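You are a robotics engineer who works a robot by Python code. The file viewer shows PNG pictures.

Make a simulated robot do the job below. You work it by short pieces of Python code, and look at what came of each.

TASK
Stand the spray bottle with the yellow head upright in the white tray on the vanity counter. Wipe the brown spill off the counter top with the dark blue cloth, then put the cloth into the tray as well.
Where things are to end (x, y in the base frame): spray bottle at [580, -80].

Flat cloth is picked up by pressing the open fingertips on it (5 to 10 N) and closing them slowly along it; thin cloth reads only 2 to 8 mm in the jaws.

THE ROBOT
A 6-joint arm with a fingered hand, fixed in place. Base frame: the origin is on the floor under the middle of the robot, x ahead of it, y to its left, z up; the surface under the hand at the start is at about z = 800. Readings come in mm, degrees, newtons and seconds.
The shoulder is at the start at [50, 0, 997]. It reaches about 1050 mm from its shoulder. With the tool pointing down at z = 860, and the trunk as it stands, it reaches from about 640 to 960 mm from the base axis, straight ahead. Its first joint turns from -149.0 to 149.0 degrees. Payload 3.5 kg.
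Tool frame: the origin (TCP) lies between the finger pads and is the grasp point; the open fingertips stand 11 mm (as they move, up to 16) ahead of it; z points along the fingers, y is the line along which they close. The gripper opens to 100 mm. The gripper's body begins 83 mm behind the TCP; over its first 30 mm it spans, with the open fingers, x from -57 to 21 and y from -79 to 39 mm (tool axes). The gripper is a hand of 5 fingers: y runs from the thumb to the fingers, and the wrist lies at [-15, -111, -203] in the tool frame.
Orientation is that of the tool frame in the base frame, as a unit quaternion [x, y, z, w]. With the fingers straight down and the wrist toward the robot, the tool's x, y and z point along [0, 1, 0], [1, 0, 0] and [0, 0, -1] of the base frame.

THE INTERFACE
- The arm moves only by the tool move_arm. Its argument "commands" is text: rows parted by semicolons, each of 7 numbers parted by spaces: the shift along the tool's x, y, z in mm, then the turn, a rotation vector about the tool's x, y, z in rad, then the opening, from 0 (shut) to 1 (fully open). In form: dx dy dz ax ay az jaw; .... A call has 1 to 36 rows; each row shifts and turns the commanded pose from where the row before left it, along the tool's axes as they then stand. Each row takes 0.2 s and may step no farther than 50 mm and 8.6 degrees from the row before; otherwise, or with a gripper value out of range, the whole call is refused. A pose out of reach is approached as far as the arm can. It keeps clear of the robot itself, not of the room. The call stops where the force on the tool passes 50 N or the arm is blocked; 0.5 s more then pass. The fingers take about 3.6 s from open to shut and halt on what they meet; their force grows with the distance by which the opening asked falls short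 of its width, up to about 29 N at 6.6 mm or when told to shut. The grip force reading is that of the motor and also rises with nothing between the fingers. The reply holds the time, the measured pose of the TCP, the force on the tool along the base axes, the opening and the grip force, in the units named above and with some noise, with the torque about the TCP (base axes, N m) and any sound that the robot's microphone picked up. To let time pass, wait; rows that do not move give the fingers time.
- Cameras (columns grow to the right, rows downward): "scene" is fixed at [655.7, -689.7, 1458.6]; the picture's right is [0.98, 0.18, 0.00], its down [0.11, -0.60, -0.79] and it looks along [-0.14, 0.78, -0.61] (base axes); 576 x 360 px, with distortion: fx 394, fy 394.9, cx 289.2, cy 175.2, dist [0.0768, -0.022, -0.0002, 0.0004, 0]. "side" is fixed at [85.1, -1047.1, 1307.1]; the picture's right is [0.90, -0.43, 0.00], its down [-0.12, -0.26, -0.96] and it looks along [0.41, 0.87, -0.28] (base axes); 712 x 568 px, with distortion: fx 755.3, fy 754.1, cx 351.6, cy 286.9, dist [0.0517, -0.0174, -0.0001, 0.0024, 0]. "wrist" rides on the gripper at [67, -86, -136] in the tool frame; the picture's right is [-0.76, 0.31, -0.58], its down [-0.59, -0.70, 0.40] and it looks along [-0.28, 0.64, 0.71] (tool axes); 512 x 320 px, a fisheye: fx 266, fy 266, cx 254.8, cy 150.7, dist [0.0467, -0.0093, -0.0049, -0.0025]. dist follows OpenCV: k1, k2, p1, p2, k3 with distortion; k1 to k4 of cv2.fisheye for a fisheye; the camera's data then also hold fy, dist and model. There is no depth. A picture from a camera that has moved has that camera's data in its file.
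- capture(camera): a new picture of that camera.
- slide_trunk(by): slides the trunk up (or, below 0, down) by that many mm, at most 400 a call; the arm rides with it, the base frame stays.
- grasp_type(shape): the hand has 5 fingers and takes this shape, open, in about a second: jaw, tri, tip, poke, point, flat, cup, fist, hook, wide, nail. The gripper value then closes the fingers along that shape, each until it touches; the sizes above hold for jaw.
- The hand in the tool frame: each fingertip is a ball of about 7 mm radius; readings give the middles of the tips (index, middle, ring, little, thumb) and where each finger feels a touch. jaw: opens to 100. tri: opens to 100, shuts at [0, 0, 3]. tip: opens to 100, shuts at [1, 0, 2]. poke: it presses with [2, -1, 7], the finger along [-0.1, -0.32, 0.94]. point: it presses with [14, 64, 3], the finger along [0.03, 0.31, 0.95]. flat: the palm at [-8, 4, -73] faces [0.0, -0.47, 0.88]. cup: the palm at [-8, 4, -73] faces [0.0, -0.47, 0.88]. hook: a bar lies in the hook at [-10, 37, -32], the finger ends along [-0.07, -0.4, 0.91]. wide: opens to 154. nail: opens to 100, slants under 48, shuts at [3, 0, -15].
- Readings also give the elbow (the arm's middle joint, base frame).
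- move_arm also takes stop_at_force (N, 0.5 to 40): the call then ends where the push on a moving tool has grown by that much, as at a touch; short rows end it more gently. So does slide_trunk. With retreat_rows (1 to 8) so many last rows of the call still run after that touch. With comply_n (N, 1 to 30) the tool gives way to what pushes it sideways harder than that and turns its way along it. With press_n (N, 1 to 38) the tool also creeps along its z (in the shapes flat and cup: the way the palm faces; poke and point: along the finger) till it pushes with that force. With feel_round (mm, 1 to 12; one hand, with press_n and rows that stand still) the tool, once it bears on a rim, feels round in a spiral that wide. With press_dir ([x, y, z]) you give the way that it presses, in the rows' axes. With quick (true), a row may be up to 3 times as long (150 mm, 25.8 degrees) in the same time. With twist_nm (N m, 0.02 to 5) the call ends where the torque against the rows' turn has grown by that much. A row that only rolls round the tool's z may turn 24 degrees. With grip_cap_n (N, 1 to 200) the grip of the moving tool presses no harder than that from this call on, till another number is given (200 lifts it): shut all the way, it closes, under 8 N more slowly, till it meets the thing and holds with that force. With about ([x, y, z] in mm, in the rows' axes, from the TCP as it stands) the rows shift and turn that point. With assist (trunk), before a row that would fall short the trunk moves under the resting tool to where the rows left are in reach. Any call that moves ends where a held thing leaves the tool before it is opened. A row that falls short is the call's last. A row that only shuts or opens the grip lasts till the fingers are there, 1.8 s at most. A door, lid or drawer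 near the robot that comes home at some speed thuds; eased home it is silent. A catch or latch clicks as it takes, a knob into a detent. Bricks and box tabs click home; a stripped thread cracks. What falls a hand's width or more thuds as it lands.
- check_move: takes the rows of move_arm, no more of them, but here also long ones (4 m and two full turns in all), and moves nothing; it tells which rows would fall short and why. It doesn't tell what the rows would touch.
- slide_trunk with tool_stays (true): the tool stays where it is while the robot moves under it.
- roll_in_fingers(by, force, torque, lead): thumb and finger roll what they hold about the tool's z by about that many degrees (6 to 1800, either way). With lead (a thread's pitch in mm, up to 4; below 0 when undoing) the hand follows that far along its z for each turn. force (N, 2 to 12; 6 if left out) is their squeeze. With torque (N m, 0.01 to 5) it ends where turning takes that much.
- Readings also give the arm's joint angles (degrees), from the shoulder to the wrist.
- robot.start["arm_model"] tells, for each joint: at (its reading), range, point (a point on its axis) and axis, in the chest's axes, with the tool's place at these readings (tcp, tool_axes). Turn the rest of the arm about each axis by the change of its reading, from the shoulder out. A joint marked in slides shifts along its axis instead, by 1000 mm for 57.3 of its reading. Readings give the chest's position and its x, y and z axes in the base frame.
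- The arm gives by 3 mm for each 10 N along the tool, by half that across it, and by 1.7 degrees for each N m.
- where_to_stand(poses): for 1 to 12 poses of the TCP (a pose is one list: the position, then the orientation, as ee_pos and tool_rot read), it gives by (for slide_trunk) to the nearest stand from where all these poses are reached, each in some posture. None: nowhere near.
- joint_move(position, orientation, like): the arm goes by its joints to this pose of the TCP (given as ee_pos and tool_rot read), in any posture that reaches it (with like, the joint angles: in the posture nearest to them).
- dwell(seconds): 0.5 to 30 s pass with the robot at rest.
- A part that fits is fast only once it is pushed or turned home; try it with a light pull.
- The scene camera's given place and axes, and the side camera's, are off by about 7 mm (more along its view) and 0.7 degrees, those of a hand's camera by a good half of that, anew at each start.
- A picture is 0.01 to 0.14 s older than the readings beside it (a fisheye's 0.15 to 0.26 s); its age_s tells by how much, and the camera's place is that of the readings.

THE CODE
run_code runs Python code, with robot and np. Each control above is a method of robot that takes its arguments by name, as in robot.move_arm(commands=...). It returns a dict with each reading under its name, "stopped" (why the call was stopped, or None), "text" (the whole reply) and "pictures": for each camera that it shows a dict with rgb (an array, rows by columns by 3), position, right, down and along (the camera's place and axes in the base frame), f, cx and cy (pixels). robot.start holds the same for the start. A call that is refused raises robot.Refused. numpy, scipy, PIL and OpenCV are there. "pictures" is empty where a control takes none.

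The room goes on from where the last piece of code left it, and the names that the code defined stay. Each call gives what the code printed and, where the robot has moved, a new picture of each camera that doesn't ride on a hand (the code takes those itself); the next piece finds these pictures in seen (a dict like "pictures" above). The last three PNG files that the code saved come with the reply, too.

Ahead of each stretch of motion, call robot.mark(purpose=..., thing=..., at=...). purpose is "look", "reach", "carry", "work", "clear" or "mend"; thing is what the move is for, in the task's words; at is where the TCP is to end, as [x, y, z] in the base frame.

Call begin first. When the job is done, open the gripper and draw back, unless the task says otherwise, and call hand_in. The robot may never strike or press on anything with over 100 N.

Request:
begin()

```text
The code runs in /workdir/runs/start0.
clock: 0.0
ee_pos: [596.2, 168.4, 1163.7]
tool_rot: [0.708, 0.707, -0.001, 0.001]
contact_force: [-0.6, -0.7, 0.0]
ft_torque: [-0.03, -0.02, 0.0]
width: 100.1
grasp_force: 0.1
shape: jaw
fingertips: [[6.1, 54.9, -0.4], [-11.4, 56.7, 3.7], [-28.4, 57.4, 0.3], [-42.7, 52.4, -21.1], [0.4, -58.7, 3.0]]
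joint angles: [-19.2, 128.8, 0.0, 6.4, -11.5, -93.4, 14.9]
elbow: [413.3, 124.8, 1304.9]
trunk travel left (down, up): [-492.0, 218.0]
chest position: [-0.0, 1.2, 995.9]
chest axes: [[1.0, -0.0002, -0.0005], [0.0002, 1.0, -0.001], [0.0005, 0.001, 1.0]]
at 0 s; pictures: scene, side
```

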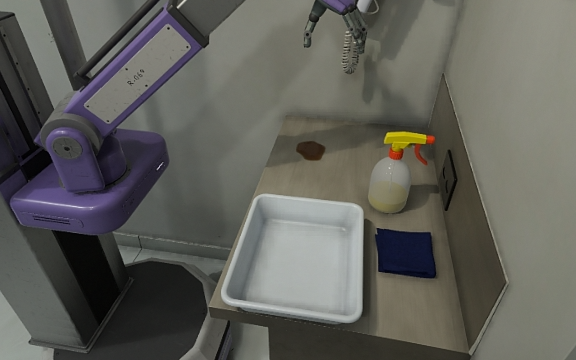

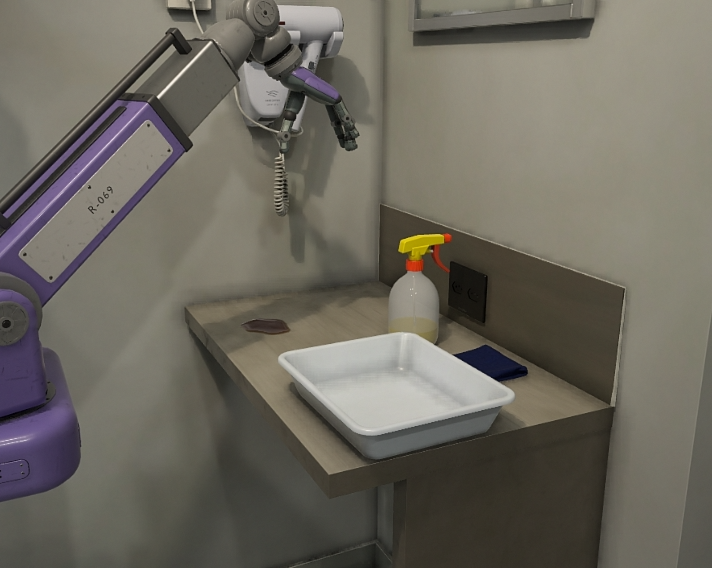

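```python
import numpy as np, cv2
from PIL import Image
print(robot.start.keys())
for k,v in robot.start.items():
    if k not in('pictures',): print(k,v)
P={}
for c in ['scene','side','wrist']:
    r=robot.capture(camera=c)
    P[c]=r['pictures'][c]
    print(c,{k:v for k,v in P[c].items() if k!='rgb'})
    Image.fromarray(P[c]['rgb']).resize((P[c]['rgb'].shape[1]*2,P[c]['rgb'].shape[0]*2),Image.LANCZOS).save(c+'.png')
print(dir(robot))
```

```text
dict_keys(['stopped', 'text', 'clock', 'ee_pos', 'tool_rot', 'contact_force', 'ft_torque', 'width', 'grasp_force', 'shape', 'fingertips', 'joint angles', 'elbow', 'trunk travel left (down, up)', 'chest position', 'chest axes', 'pictures', 'arm_model'])
stopped None
text clock: 0.0
ee_pos: [596.2, 168.4, 1163.7]
tool_rot: [0.708, 0.707, -0.001, 0.001]
contact_force: [-0.6, -0.7, 0.0]
ft_torque: [-0.03, -0.02, 0.0]
width: 100.1
grasp_force: 0.1
shape: jaw
fingertips: [[6.1, 54.9, -0.4], [-11.4, 56.7, 3.7], [-28.4, 57.4, 0.3], [-42.7, 52.4, -21.1], [0.4, -58.7, 3.0]]
joint angles: [-19.2, 128.8, 0.0, 6.4, -11.5, -93.4, 14.9]
elbow: [413.3, 124.8, 1304.9]
trunk travel left (down, up): [-492.0, 218.0]
chest position: [-0.0, 1.2, 995.9]
chest axes: [[1.0, -0.0002, -0.0005], [0.0002, 1.0, -0.001], [0.0005, 0.001, 1.0]]
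clock 0.0
ee_pos [596.2, 168.4, 1163.7]
tool_rot [0.708, 0.707, -0.001, 0.001]
contact_force [-0.6, -0.7, 0.0]
ft_torque [-0.03, -0.02, 0.0]
width 100.1
grasp_force 0.1
shape jaw
fingertips [[6.1, 54.9, -0.4], [-11.4, 56.7, 3.7], [-28.4, 57.4, 0.3], [-42.7, 52.4, -21.1], [0.4, -58.7, 3.0]]
joint angles [-19.2, 128.8, 0.0, 6.4, -11.5, -93.4, 14.9]
elbow [413.3, 124.8, 1304.9]
trunk travel left (down, up) [-492.0, 218.0]
chest position [-0.0, 1.2, 995.9]
chest axes [[1.0, -0.0002, -0.0005], [0.0002, 1.0, -0.001], [0.0005, 0.001, 1.0]]
arm_model {'at': [-19.25, 128.85, 0.0, 6.37, -11.46, -93.35, 14.91], 'range': [[-147.0, 147.0], [38.0, 138.0], [0.0, 0.0], [0.0, 19.0], [-164.0, 164.0], [-115.0, 115.0], [-172.0, 172.0]], 'point': [[49.6, -0.9, -129.7], [49.5, -1.0, 0.3], [314.1, 91.2, 226.4], [410.6, 124.8, 308.8], [410.6, 124.8, 308.8], [484.1, 150.4, 371.6], [523.2, 150.4, 319.7]], 'axis': [[0.0005, 0.001, -1.0], [0.3297, -0.9441, -0.0008], [0.0, 0.0, 0.0], [0.735, 0.2561, 0.6279], [0.735, 0.2561, 0.6279], [0.2053, -0.9665, 0.1539], [0.6022, 0.0008, -0.7983]], 'slides': [False, False, False, True, False, False, False], 'tcp': [595.4, 165.6, 168.7], 'tool_axes': [[0.0001, 1.0, 0.0011], [1.0, -0.0001, 0.0005], [0.0005, 0.0011, -1.0]]}
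scene {'position': array([ 655.7, -689.7, 1458.6]), 'right': array([0.9835, 0.181 , 0.    ]), 'down': array([ 0.1108, -0.6024, -0.7905]), 'along': array([-0.143 ,  0.7774, -0.6125]), 'f': 394.0, 'cx': 289.2, 'cy': 175.2, 'fy': 394.9, 'dist': array([ 0.0768, -0.022 , -0.0002,  0.0004,  0.    ]), 'model': 'radial', 'age_s': 0.121}
side {'position': array([   85.1, -1047.1,  1307.1]), 'right': array([ 0.9038, -0.4279,  0.    ]), 'down': array([-0.1217, -0.2571, -0.9587]), 'along': array([ 0.4102,  0.8665, -0.2844]), 'f': 755.3, 'cx': 351.6, 'cy': 286.9, 'fy': 754.1, 'dist': array([ 0.0517, -0.0174, -0.0001,  0.0024,  0.    ]), 'model': 'radial', 'age_s': 0.123}
wrist {'position': array([ 511. ,  233.6, 1300.1]), 'right': array([ 0.3051, -0.7573,  0.5774]), 'down': array([-0.7039, -0.5876, -0.3989]), 'along': array([ 0.6414, -0.2847, -0.7124]), 'f': 266.0, 'cx': 254.8, 'cy': 150.7, 'fy': 266.0, 'dist': array([ 0.0467, -0.0093, -0.0049, -0.0025]), 'model': 'fisheye', 'age_s': 0.204}
['Refused', '__class__', '__delattr__', '__dict__', '__dir__', '__doc__', '__eq__', '__firstlineno__', '__format__', '__ge__', '__getattr__', '__getattribute__', '__getstate__', '__gt__', '__hash__', '__init__', '__init_subclass__', '__le__', '__lt__', '__module__', '__ne__', '__new__', '__reduce__', '__reduce_ex__', '__repr__', '__setattr__', '__sizeof__', '__static_attributes__', '__str__', '__subclasshook__', '__weakref__', '_answer', '_n', 'start']
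at 0 s; pictures: scene.png, side.png, wrist.png
```

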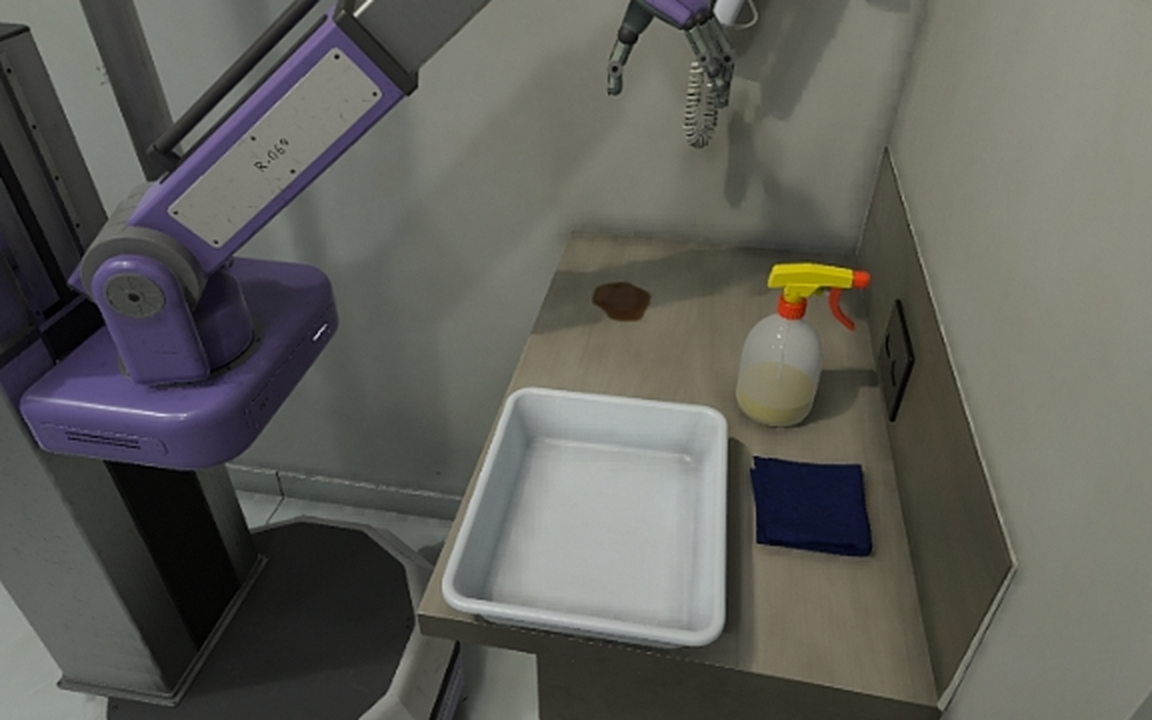

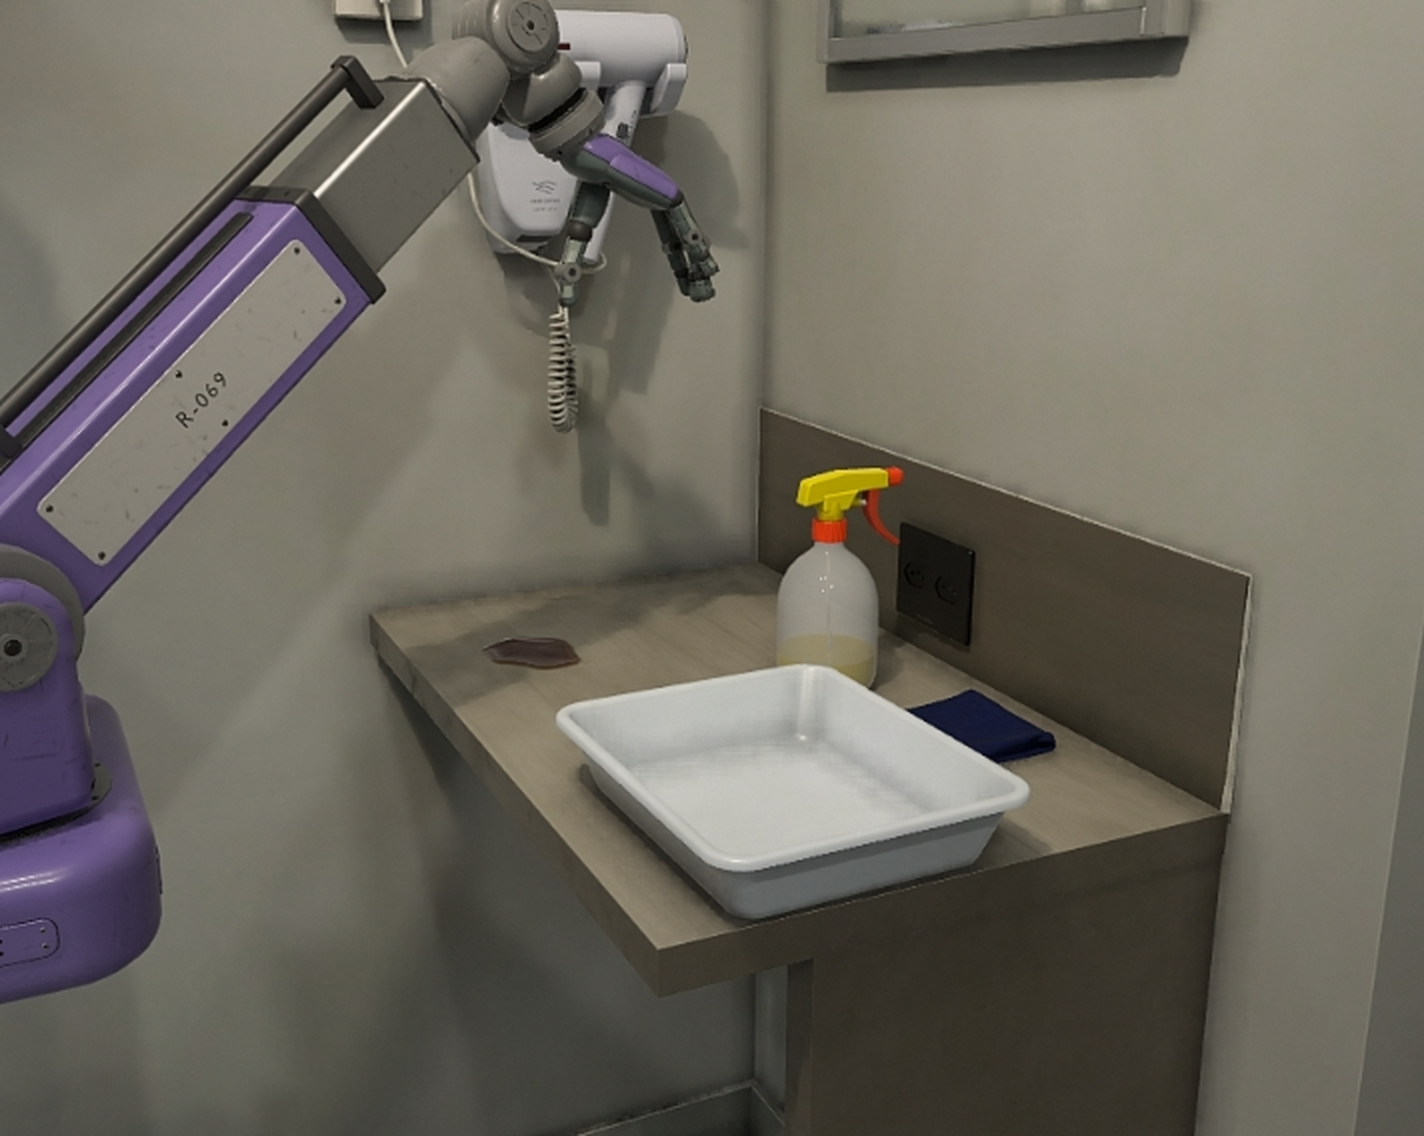

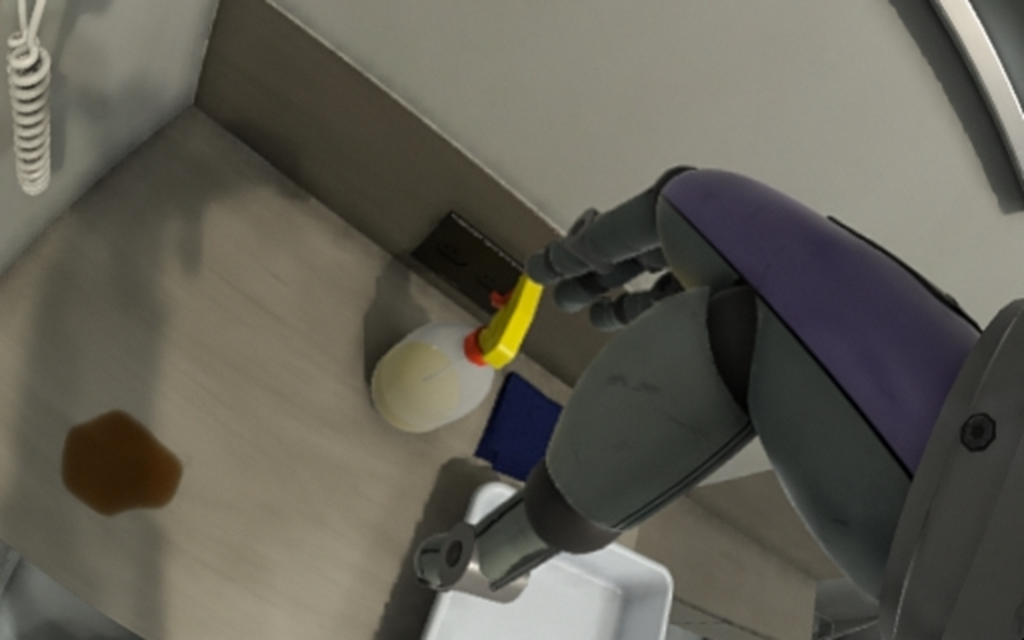

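```python
from scipy.spatial.transform import Rotation as Rot, Slerp
from PIL import ImageDraw
def Kof(c): return np.array([[c['f'],0,c['cx']],[0,c.get('fy',c['f']),c['cy']],[0,0,1.]])
def Rof(c): return np.array([c['right'],c['down'],c['along']])
def ray(c,u,v):
    p=np.array([[[u,v]]],float)
    if c['model']=='fisheye': n=cv2.fisheye.undistortPoints(p,Kof(c),np.array(c['dist']))[0,0]
    else: n=cv2.undistortPoints(p,Kof(c),np.array(c['dist']))[0,0]
    d=Rof(c).T@np.array([n[0],n[1],1]); return np.array(c['position'],float),d/np.linalg.norm(d)
def onz(c,u,v,z):
    o,d=ray(c,u,v); return o+d*(z-o[2])/d[2]
def proj(c,X):
    X=np.atleast_2d(np.array(X,float)); Y=(X-c['position'])@Rof(c).T
    if c['model']=='fisheye': p,_=cv2.fisheye.projectPoints(Y[:,None,:],np.zeros(3),np.zeros(3),Kof(c),np.array(c['dist']))
    else: p,_=cv2.projectPoints(Y,np.zeros(3),np.zeros(3),Kof(c),np.array(c['dist']))
    return p[:,0,:]
def tri(obs):
    A=np.zeros((3,3));b=np.zeros(3);rs=[]
    for c,u,v in obs:
        o,d=ray(c,u,v);M=np.eye(3)-np.outer(d,d);A+=M;b+=M@o;rs.append((o,M))
    X=np.linalg.solve(A,b); return X.round(1),[round(float(np.linalg.norm(M@(X-o))),1) for o,M in rs]
def crop(c,x0,y0,x1,y1,s,name,pts=None,step=10,gain=1.0):
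    a=np.clip(c['rgb'].astype(float)*gain,0,255).astype(np.uint8)
    im=Image.fromarray(a).crop((x0,y0,x1,y1)).resize(((x1-x0)*s,(y1-y0)*s),Image.BICUBIC)
    d=ImageDraw.Draw(im)
    for x in range((x0//step+1)*step,x1,step):
        X=(x-x0+.5)*s; d.line([X,0,X,6],fill='cyan'); d.text((X-8,7),str(x),fill='cyan')
    for y in range((y0//step+1)*step,y1,step):
        Y=(y-y0+.5)*s; d.line([0,Y,6,Y],fill='cyan'); d.text((8,Y-5),str(y),fill='cyan')
    for x in range((x0//step+1)*step,x1,step):
        for y in range((y0//step+1)*step,y1,step):
            d.point(((x-x0+.5)*s,(y-y0+.5)*s),fill='cyan')
    if pts is not None:
        for u,v in proj(c,pts):
            X=(u-x0+.5)*s;Y=(v-y0+.5)*s; d.ellipse([X-1.5,Y-1.5,X+1.5,Y+1.5],fill='lime')
    im.save(name)
def avg(cam,n=6):
    rs=[robot.capture(camera=cam)['pictures'][cam] for _ in range(n)]
    c=dict(rs[-1]); c['rgb']=np.mean([r['rgb'] for r in rs],0).round().astype(np.uint8); return c
P={c:avg(c) for c in ['scene','side','wrist']}
P0=dict(P)
crop(P['scene'],350,120,470,230,8,'a.png')
crop(P['side'],370,220,490,355,7,'b.png')
crop(P['wrist'],170,120,300,250,7,'c.png')
```

```text
at 0 s; pictures: a.png, b.png, c.png
```

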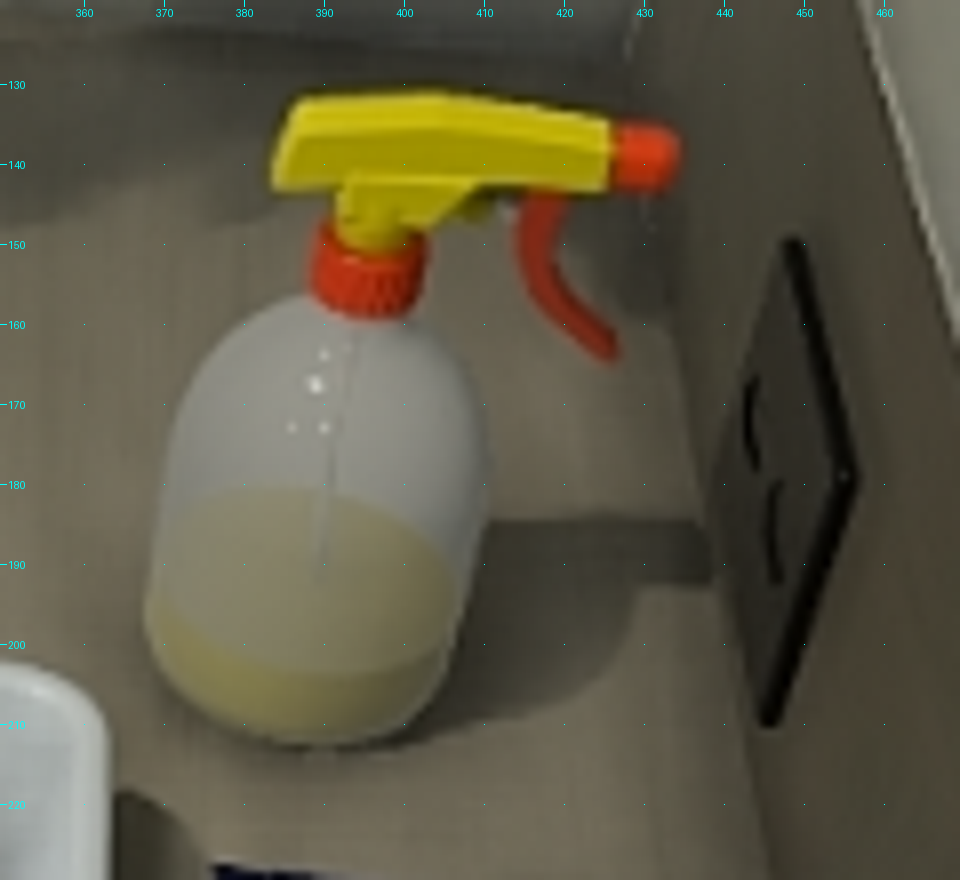

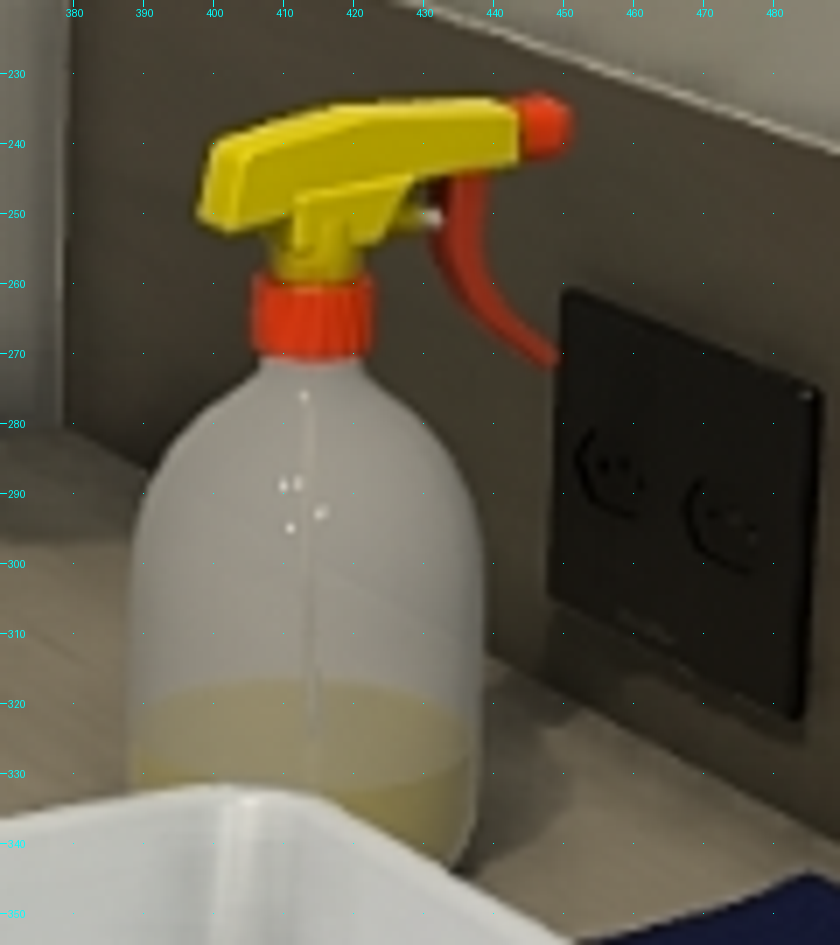

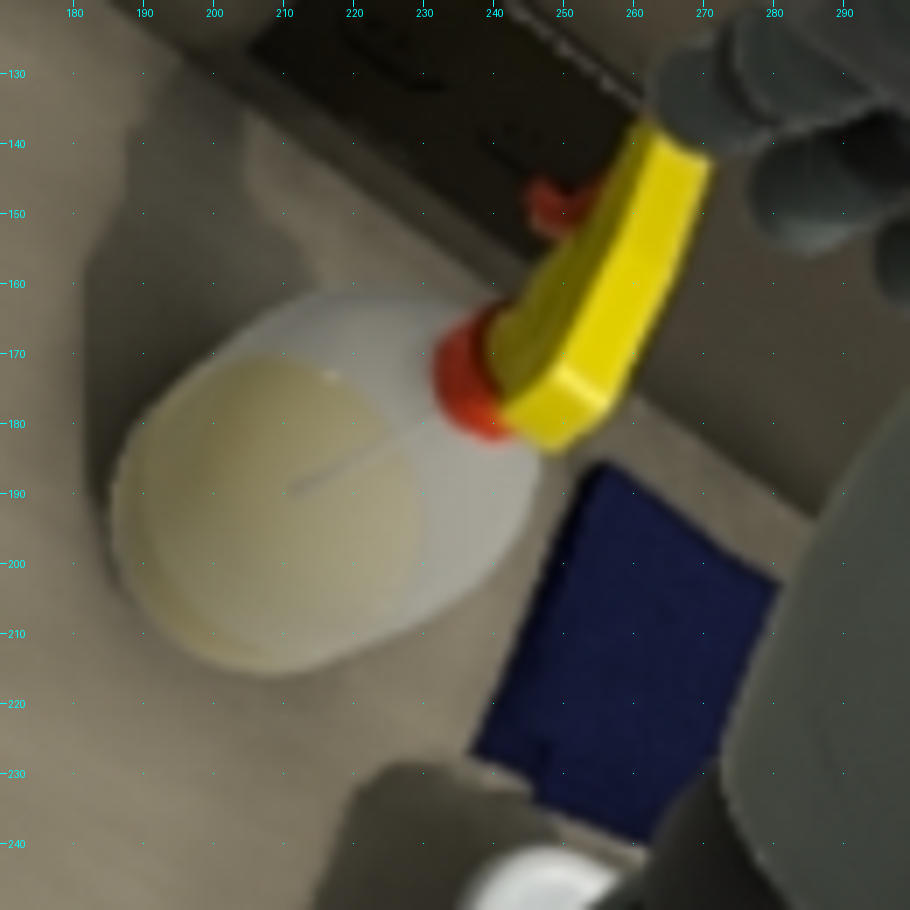

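```python
crop(P['scene'],200,100,520,360,4,'a.png',step=20)
crop(P['side'],170,190,640,500,3,'b.png',step=20)
crop(P['scene'],365,215,450,290,11,'c.png',gain=2.2)
```

```text
at 0 s; pictures: a.png, b.png, c.png
```

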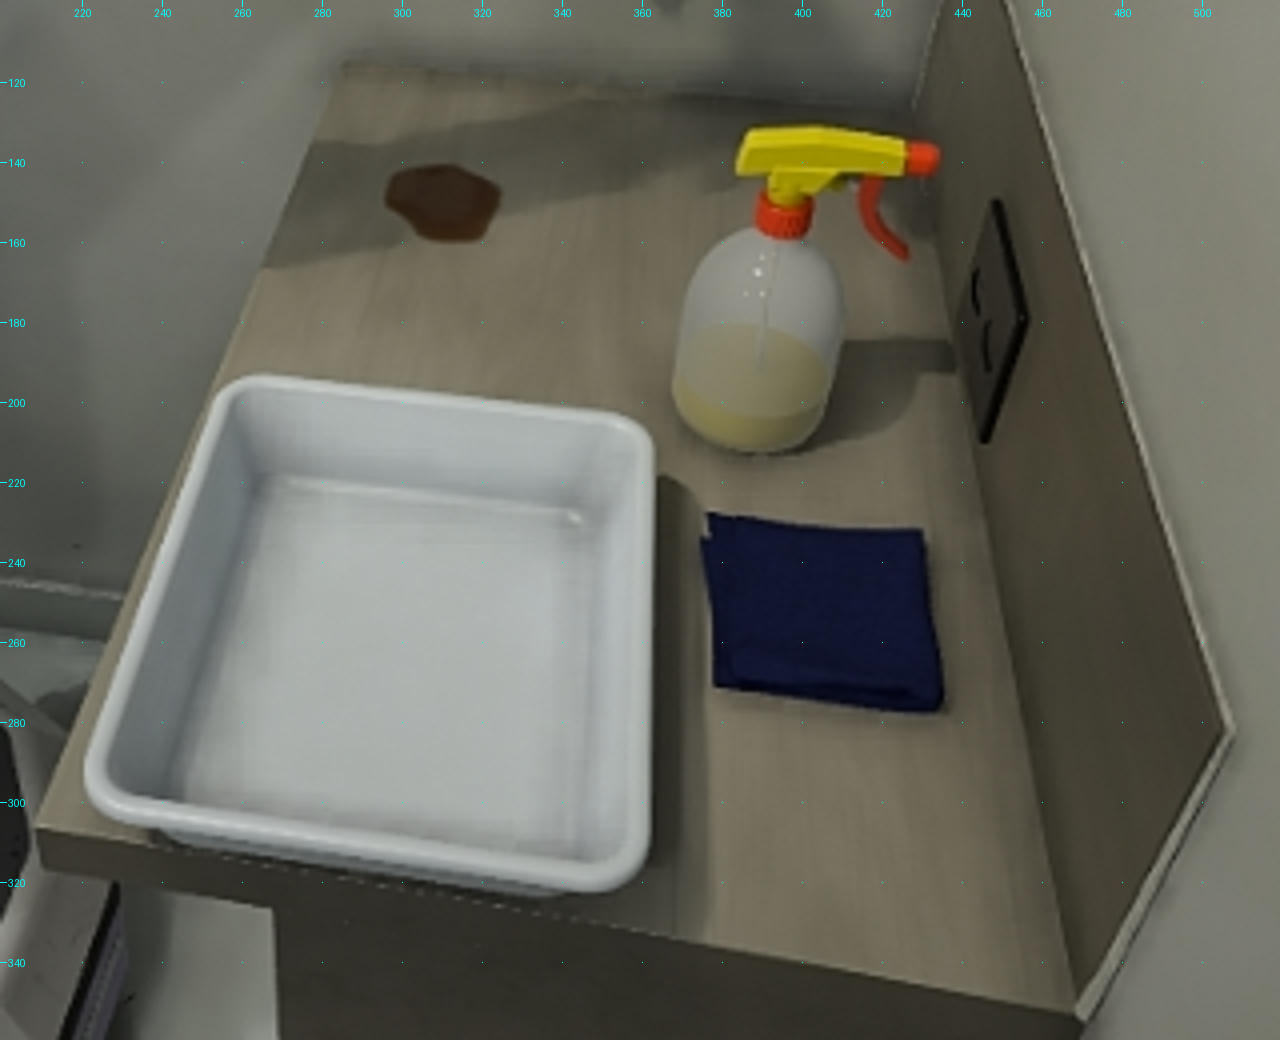

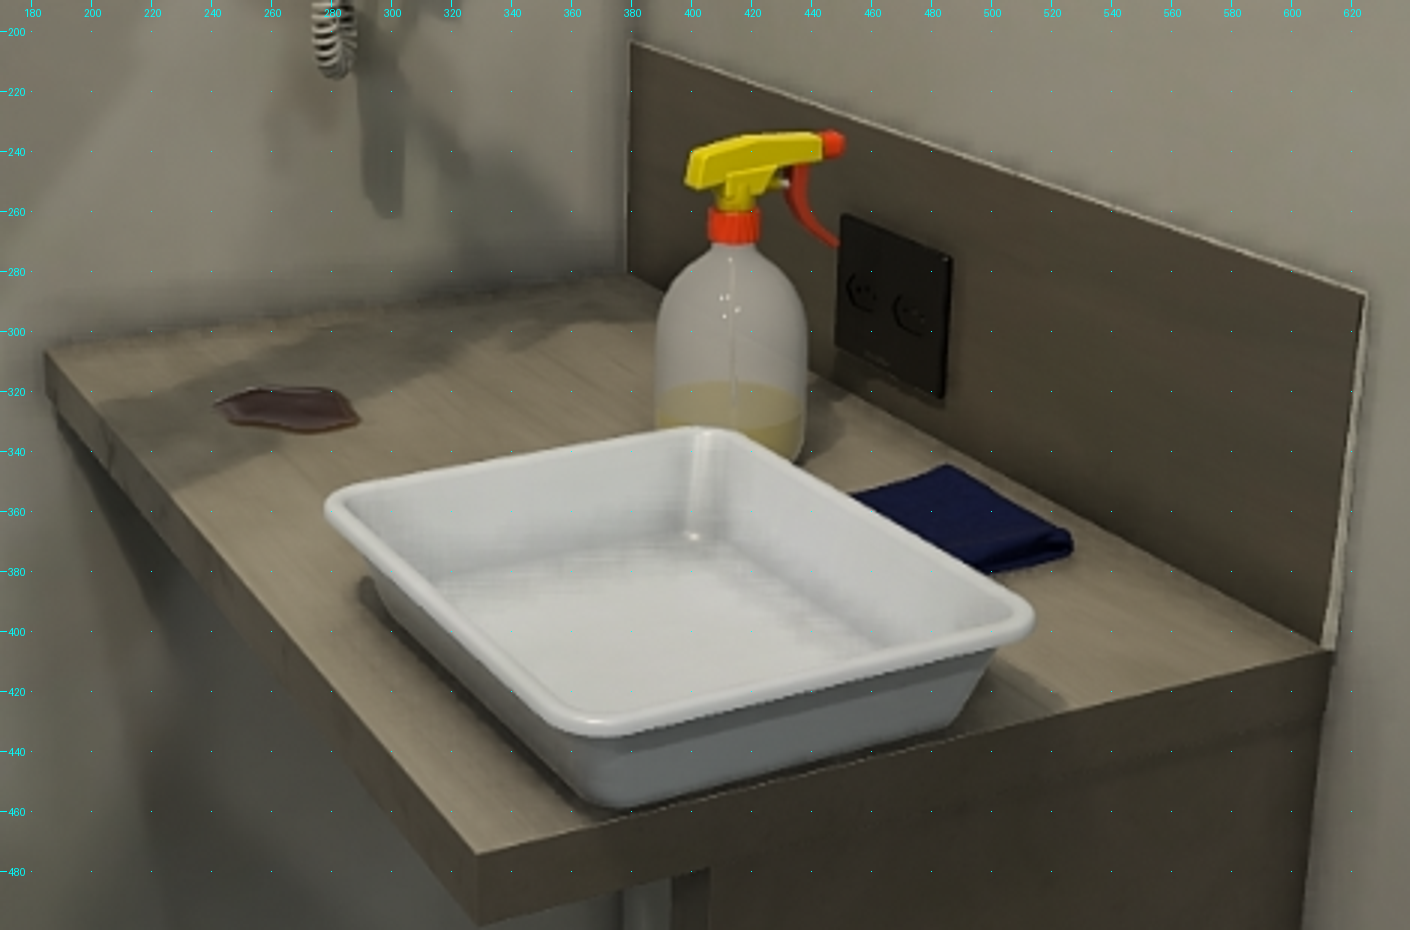

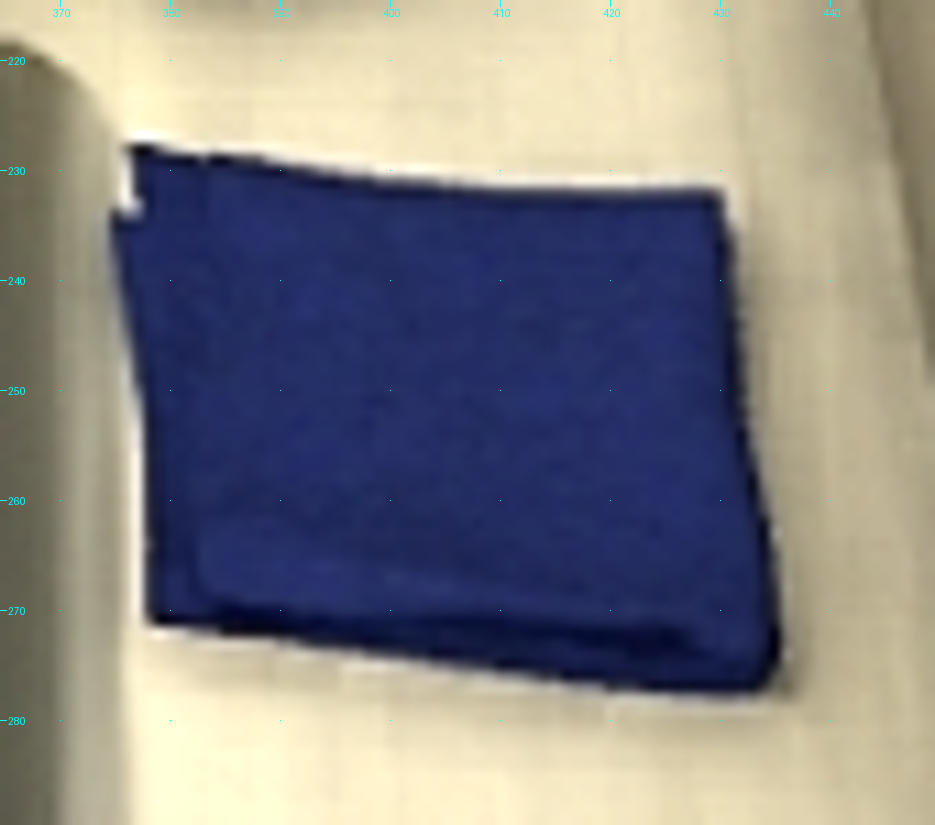

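```python
S,D,W=P['scene'],P['side'],P['wrist']
L={'front near corner':[(S,208.7,306),(D,328.5,473.7)],
'front far':[(S,285,115.3),(D,184.7,306.5)],
'back far':[(S,428,127.5),(D,378.3,281),(W,97,52)],
'back near':[(S,468.5,353),(D,610,405.5)],
'splash top near':[(S,506,282),(D,623.5,287.5)],
'splash top far':[(S,443.3,73),(D,380,203.3)],
'collar':[(S,395.5,153),(D,414,264),(W,241,172.5)],
'nozzle':[(S,434,139),(D,450.5,237.3)],
'trigger':[(S,426,164),(D,448.5,271),(W,247.5,149)],
'spill':[(S,310.3,150),(D,266,325.5),(W,59,231)],
'socket top far':[(S,448,149.5),(D,450,261),(W,226,105.5)],
'socket top near':[(S,455,179),(D,485,276)],
'socket bot near':[(S,445,210),(D,483,322.5)],
'cloth back far':[(S,430,232),(D,485.5,344.5),(W,256,185.5)],
'cloth back near':[(S,435,274),(D,527,370)],
}
for k,o in L.items(): print(k,tri(o),tri(o[:2]),[onz(*q,800).round(0)[:2] for q in o])
r=robot.start
def pose(r): return np.array(r['ee_pos'],float),Rot.from_quat(r['tool_rot'])
p,R=pose(r); tips=p+R.apply(np.array(r['fingertips']))
crop(S,290,0,390,70,10,'a.png',tips,gain=1.5)
crop(D,265,85,375,165,9,'b.png',tips,gain=1.5)
crop(W,190,90,350,310,4,'c.png',tips,gain=1.5)
```

```text
front near corner (array([ 422.8, -278.3,  809.4]), [7.0, 7.0]) (array([ 422.8, -278.3,  809.4]), [7.0, 7.0]) [array([ 425., -279.]), array([ 428., -253.])]
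front far (array([422.3, 479.1, 803.7]), [9.6, 9.6]) (array([422.3, 479.1, 803.7]), [9.6, 9.6]) [array([428., 469.]), array([425., 518.])]
back far (array([895.1, 495.5, 799. ]), [11.7, 10.1, 6.2]) (array([889.9, 487.2, 800.5]), [10.3, 10.3]) [array([893., 470.]), array([897., 516.]), array([902., 498.])]
back near (array([ 881.1, -281.7,  812.8]), [9.1, 9.1]) (array([ 881.1, -281.7,  812.8]), [9.1, 9.1]) [array([ 890., -282.]), array([ 900., -251.])]
splash top near (array([ 886.7, -276.6,  994.1]), [8.0, 8.0]) (array([ 886.7, -276.6,  994.1]), [8.0, 8.0]) [array([ 988., -116.]), array([1388.,  222.])]
splash top far (array([892.7, 487.6, 985.9]), [11.9, 11.9]) (array([892.7, 487.6, 985.9]), [11.9, 11.9]) [array([988., 913.]), array([1387., 1454.])]
collar (array([760.5, 100.5, 949.9]), [11.4, 9.3, 5.9]) (array([753.7,  87.9, 954. ]), [9.4, 9.4]) [array([788., 306.]), array([1055.,  619.]), array([877.,  44.])]
nozzle (array([828.2,  89.3, 996.8]), [7.6, 7.6]) (array([828.2,  89.3, 996.8]), [7.6, 7.6]) [array([905., 404.]), array([1313.,  848.])]
trigger (array([832. ,  99.1, 928.4]), [11.0, 8.4, 4.7]) (array([823.3,  82.5, 935. ]), [8.5, 8.5]) [array([870., 266.]), array([1099.,  521.]), array([950.,  54.])]
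spill (array([541.3, 298.7, 799.2]), [11.3, 10.8, 6.4]) (array([536.4, 283.3, 806.3]), [9.8, 9.8]) [array([542., 278.]), array([544., 324.]), array([547., 300.])]
socket top far (array([889.5, 179.2, 923.6]), [12.3, 9.3, 6.9]) (array([881.6, 166.6, 926.8]), [9.9, 9.9]) [array([939., 352.]), array([1157.,  605.]), array([1027.,  162.])]
socket top near (array([881.4,  48.8, 927. ]), [9.0, 9.0]) (array([881.4,  48.8, 927. ]), [9.0, 9.0]) [array([939., 210.]), array([1155.,  443.])]
socket bot near (array([880.8,  46.1, 838.1]), [9.0, 9.0]) (array([880.8,  46.1, 838.1]), [9.0, 9.0]) [array([898.,  79.]), array([949., 153.])]
cloth back far (array([ 8.550e+02, -3.000e-01,  8.135e+02]), [11.8, 9.5, 6.3]) (array([845.6, -14.2, 821. ]), [9.3, 9.3]) [array([856.,  -3.]), array([880.,  47.]), array([872.,  -6.])]
cloth back near (array([ 845.1, -130.1,  817.8]), [7.8, 7.8]) (array([ 845.1, -130.1,  817.8]), [7.8, 7.8]) [array([ 854., -123.]), array([873., -85.])]
at 0 s; pictures: a.png, b.png, c.png
```

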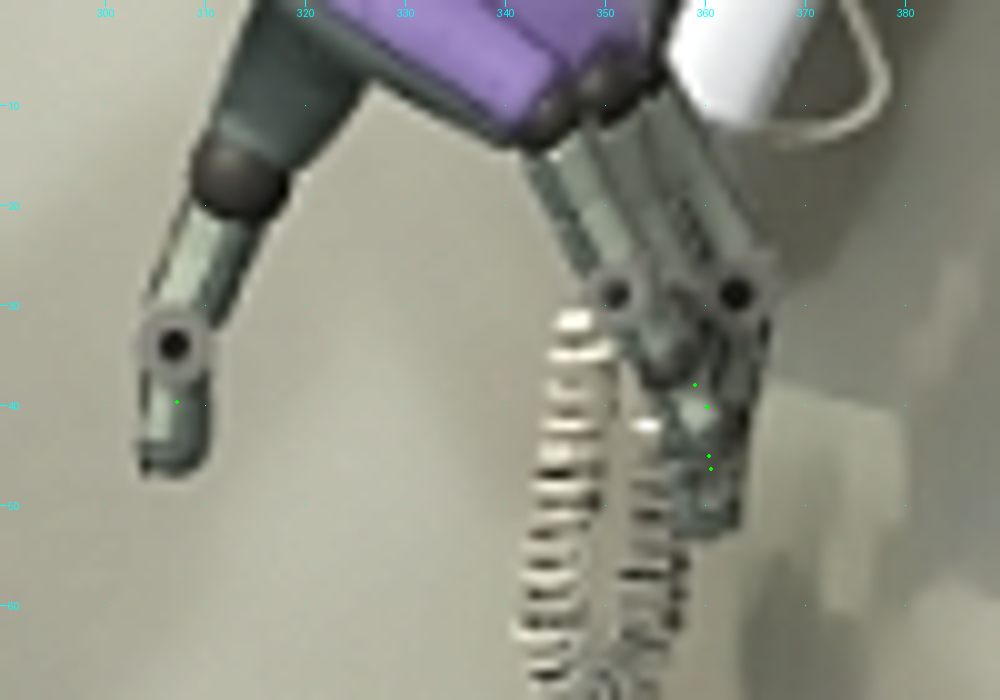

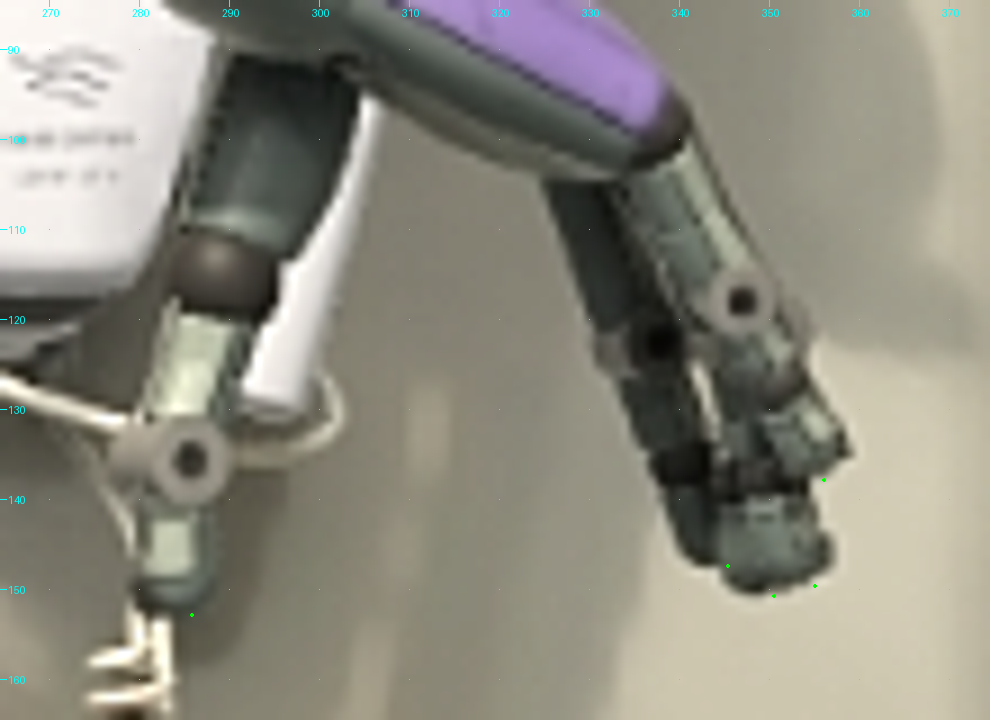

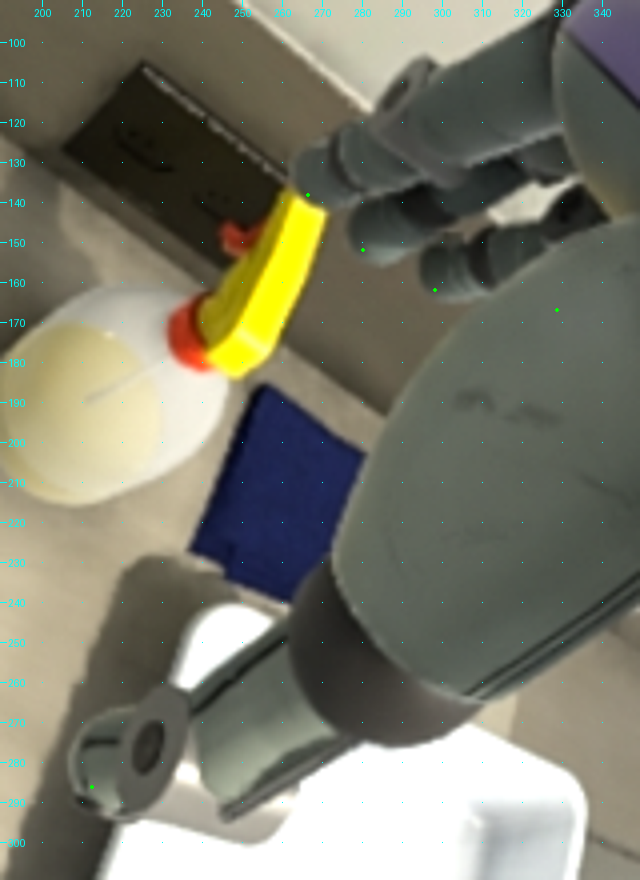

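```python
from scipy.optimize import least_squares
def adj(c,x):
    c=dict(c); R0=Rof(c); R1=Rot.from_rotvec(np.radians(x[3:6])).as_matrix()@R0
    c['position']=np.array(c['position'])+R0.T@x[:3]; c['right'],c['down'],c['along']=R1; return c
for n in P: P[n]['name']=n
known=[(S,306.7,43.5,tips[4]),(S,359.8,49.9,tips[2]),(D,283.5,148.5,tips[4]),(D,354,133.5,tips[3]),(D,343,143.5,tips[0]),(D,348.5,146.5,tips[1]),(D,353,145.5,tips[2]),
(W,269.5,133.5,tips[0]),(W,283.5,147.5,tips[1]),(W,301,157.5,tips[2]),(W,217.5,282,tips[4])]
names=list(L); ci={'scene':0,'side':1,'wrist':2}
flat=['front near corner','front far','back far','back near','spill']
def BA(L,known,zc_prior=(800,8)):
    names=list(L)
    X0=np.array([tri(L[k])[0] for k in names])
    def res(x):
        cx=x[:18].reshape(3,6); zc=x[18]; X=dict(zip(names,x[19:].reshape(-1,3))); e=[]
        e+=list(cx[0]/[4,4,7,.45,.45,.45])+list(cx[1]/[4,4,7,.45,.45,.45])+list(cx[2]/[2.5,2.5,3.5,.27,.27,.27])
        for k in names:
            for c,u,v in L[k]: e+=list((proj(adj(c,cx[ci[c['name']]]),X[k])[0]-[u,v])/0.8)
        for c,u,v,Y in known: e+=list((proj(adj(c,cx[ci[c['name']]]),Y)[0]-[u,v])/(1.8 if c['name']=='wrist' else 0.9))
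        for k in flat: e.append((X[k][2]-zc)/0.7)
        e.append((zc-zc_prior[0])/zc_prior[1])
        e.append((X['splash top near'][2]-X['splash top far'][2])/1)
        e+=list((X['splash top near']-X['back near'])[:2]/2)+list((X['splash top far']-X['back far'])[:2]/2)
        return np.array(e)
    s=least_squares(res,np.r_[np.zeros(18),800,X0.ravel()],loss='soft_l1')
    print('cost',s.cost,'zc',s.x[18]); print(s.x[:18].reshape(3,6).round(2))
    for k,X in zip(names,s.x[19:].reshape(-1,3)): print(k,X.round(1))
    return s.x[:18].reshape(3,6),s.x[18]
CX,ZC=BA(L,known)
def fix(c,n=None):
    n=n or c['name']; c=adj(c,CX[ci[n]]); c['name']=n; return c
S1,D1,W1=fix(S),fix(D),fix(W)
def ortho(c,z,name,x0=400,x1=920,y0=-300,y1=520,s=1.4,gain=1.0,save=True):
    ys=np.arange(y1,y0,-1/s); xs=np.arange(x1,x0,-1/s)
    XX,YY=np.meshgrid(xs,ys,indexing='ij')
    uv=proj(c,np.c_[XX.ravel(),YY.ravel(),np.full(XX.size,z)]).astype(np.float32).reshape(*XX.shape,2)
    a=cv2.remap(c['rgb'],uv[...,0],uv[...,1],cv2.INTER_CUBIC)
    im=Image.fromarray(np.clip(a*gain,0,255).astype(np.uint8)); d=ImageDraw.Draw(im)
    for x in range((x0//50+1)*50,x1,50):
        d.text((2,(x1-x)*s-5),str(x),fill='cyan')
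        for y in range((y0//50+1)*50,y1,50):
            X=(y1-y)*s;Y=(x1-x)*s; d.line([X-2,Y,X+2,Y],fill='cyan'); d.line([X,Y-2,X,Y+2],fill='cyan')
    for y in range((y0//50+1)*50,y1,50): d.text(((y1-y)*s-8,2),str(y),fill='cyan')
    if save: im.save(name)
    return im
ortho(S1,ZC,'a.png');ortho(W1,ZC,'b.png');ortho(D1,ZC,'c.png')
```

```text
cost 10.28216855693816 zc 798.524419975114
[[ 2.41 -2.82  6.91 -0.41 -0.07  0.35]
 [-1.28  6.5  -1.62  0.04 -0.25  0.12]
 [-1.95  2.38 -0.54  0.27  0.18 -0.01]]
front near corner [ 426.5 -265.6  798.5]
front far [425.7 494.  798.5]
back far [895.9 497.2 798.5]
back near [ 894.9 -264.8  798.6]
splash top near [ 896.3 -264.5  986.5]
splash top far [896.7 496.9 986.3]
collar [760.6 102.  949.1]
nozzle [834.7 101.  993. ]
trigger [831.9 100.5 927.5]
spill [541.8 301.2 798.6]
socket top far [889.7 180.6 922.7]
socket top near [890.1  63.6 921.1]
socket bot near [890.7  62.8 830. ]
cloth back far [855.    1.8 812.3]
cloth back near [ 855.2 -114.8  807.7]
at 0 s; pictures: a.png, b.png, c.png
```

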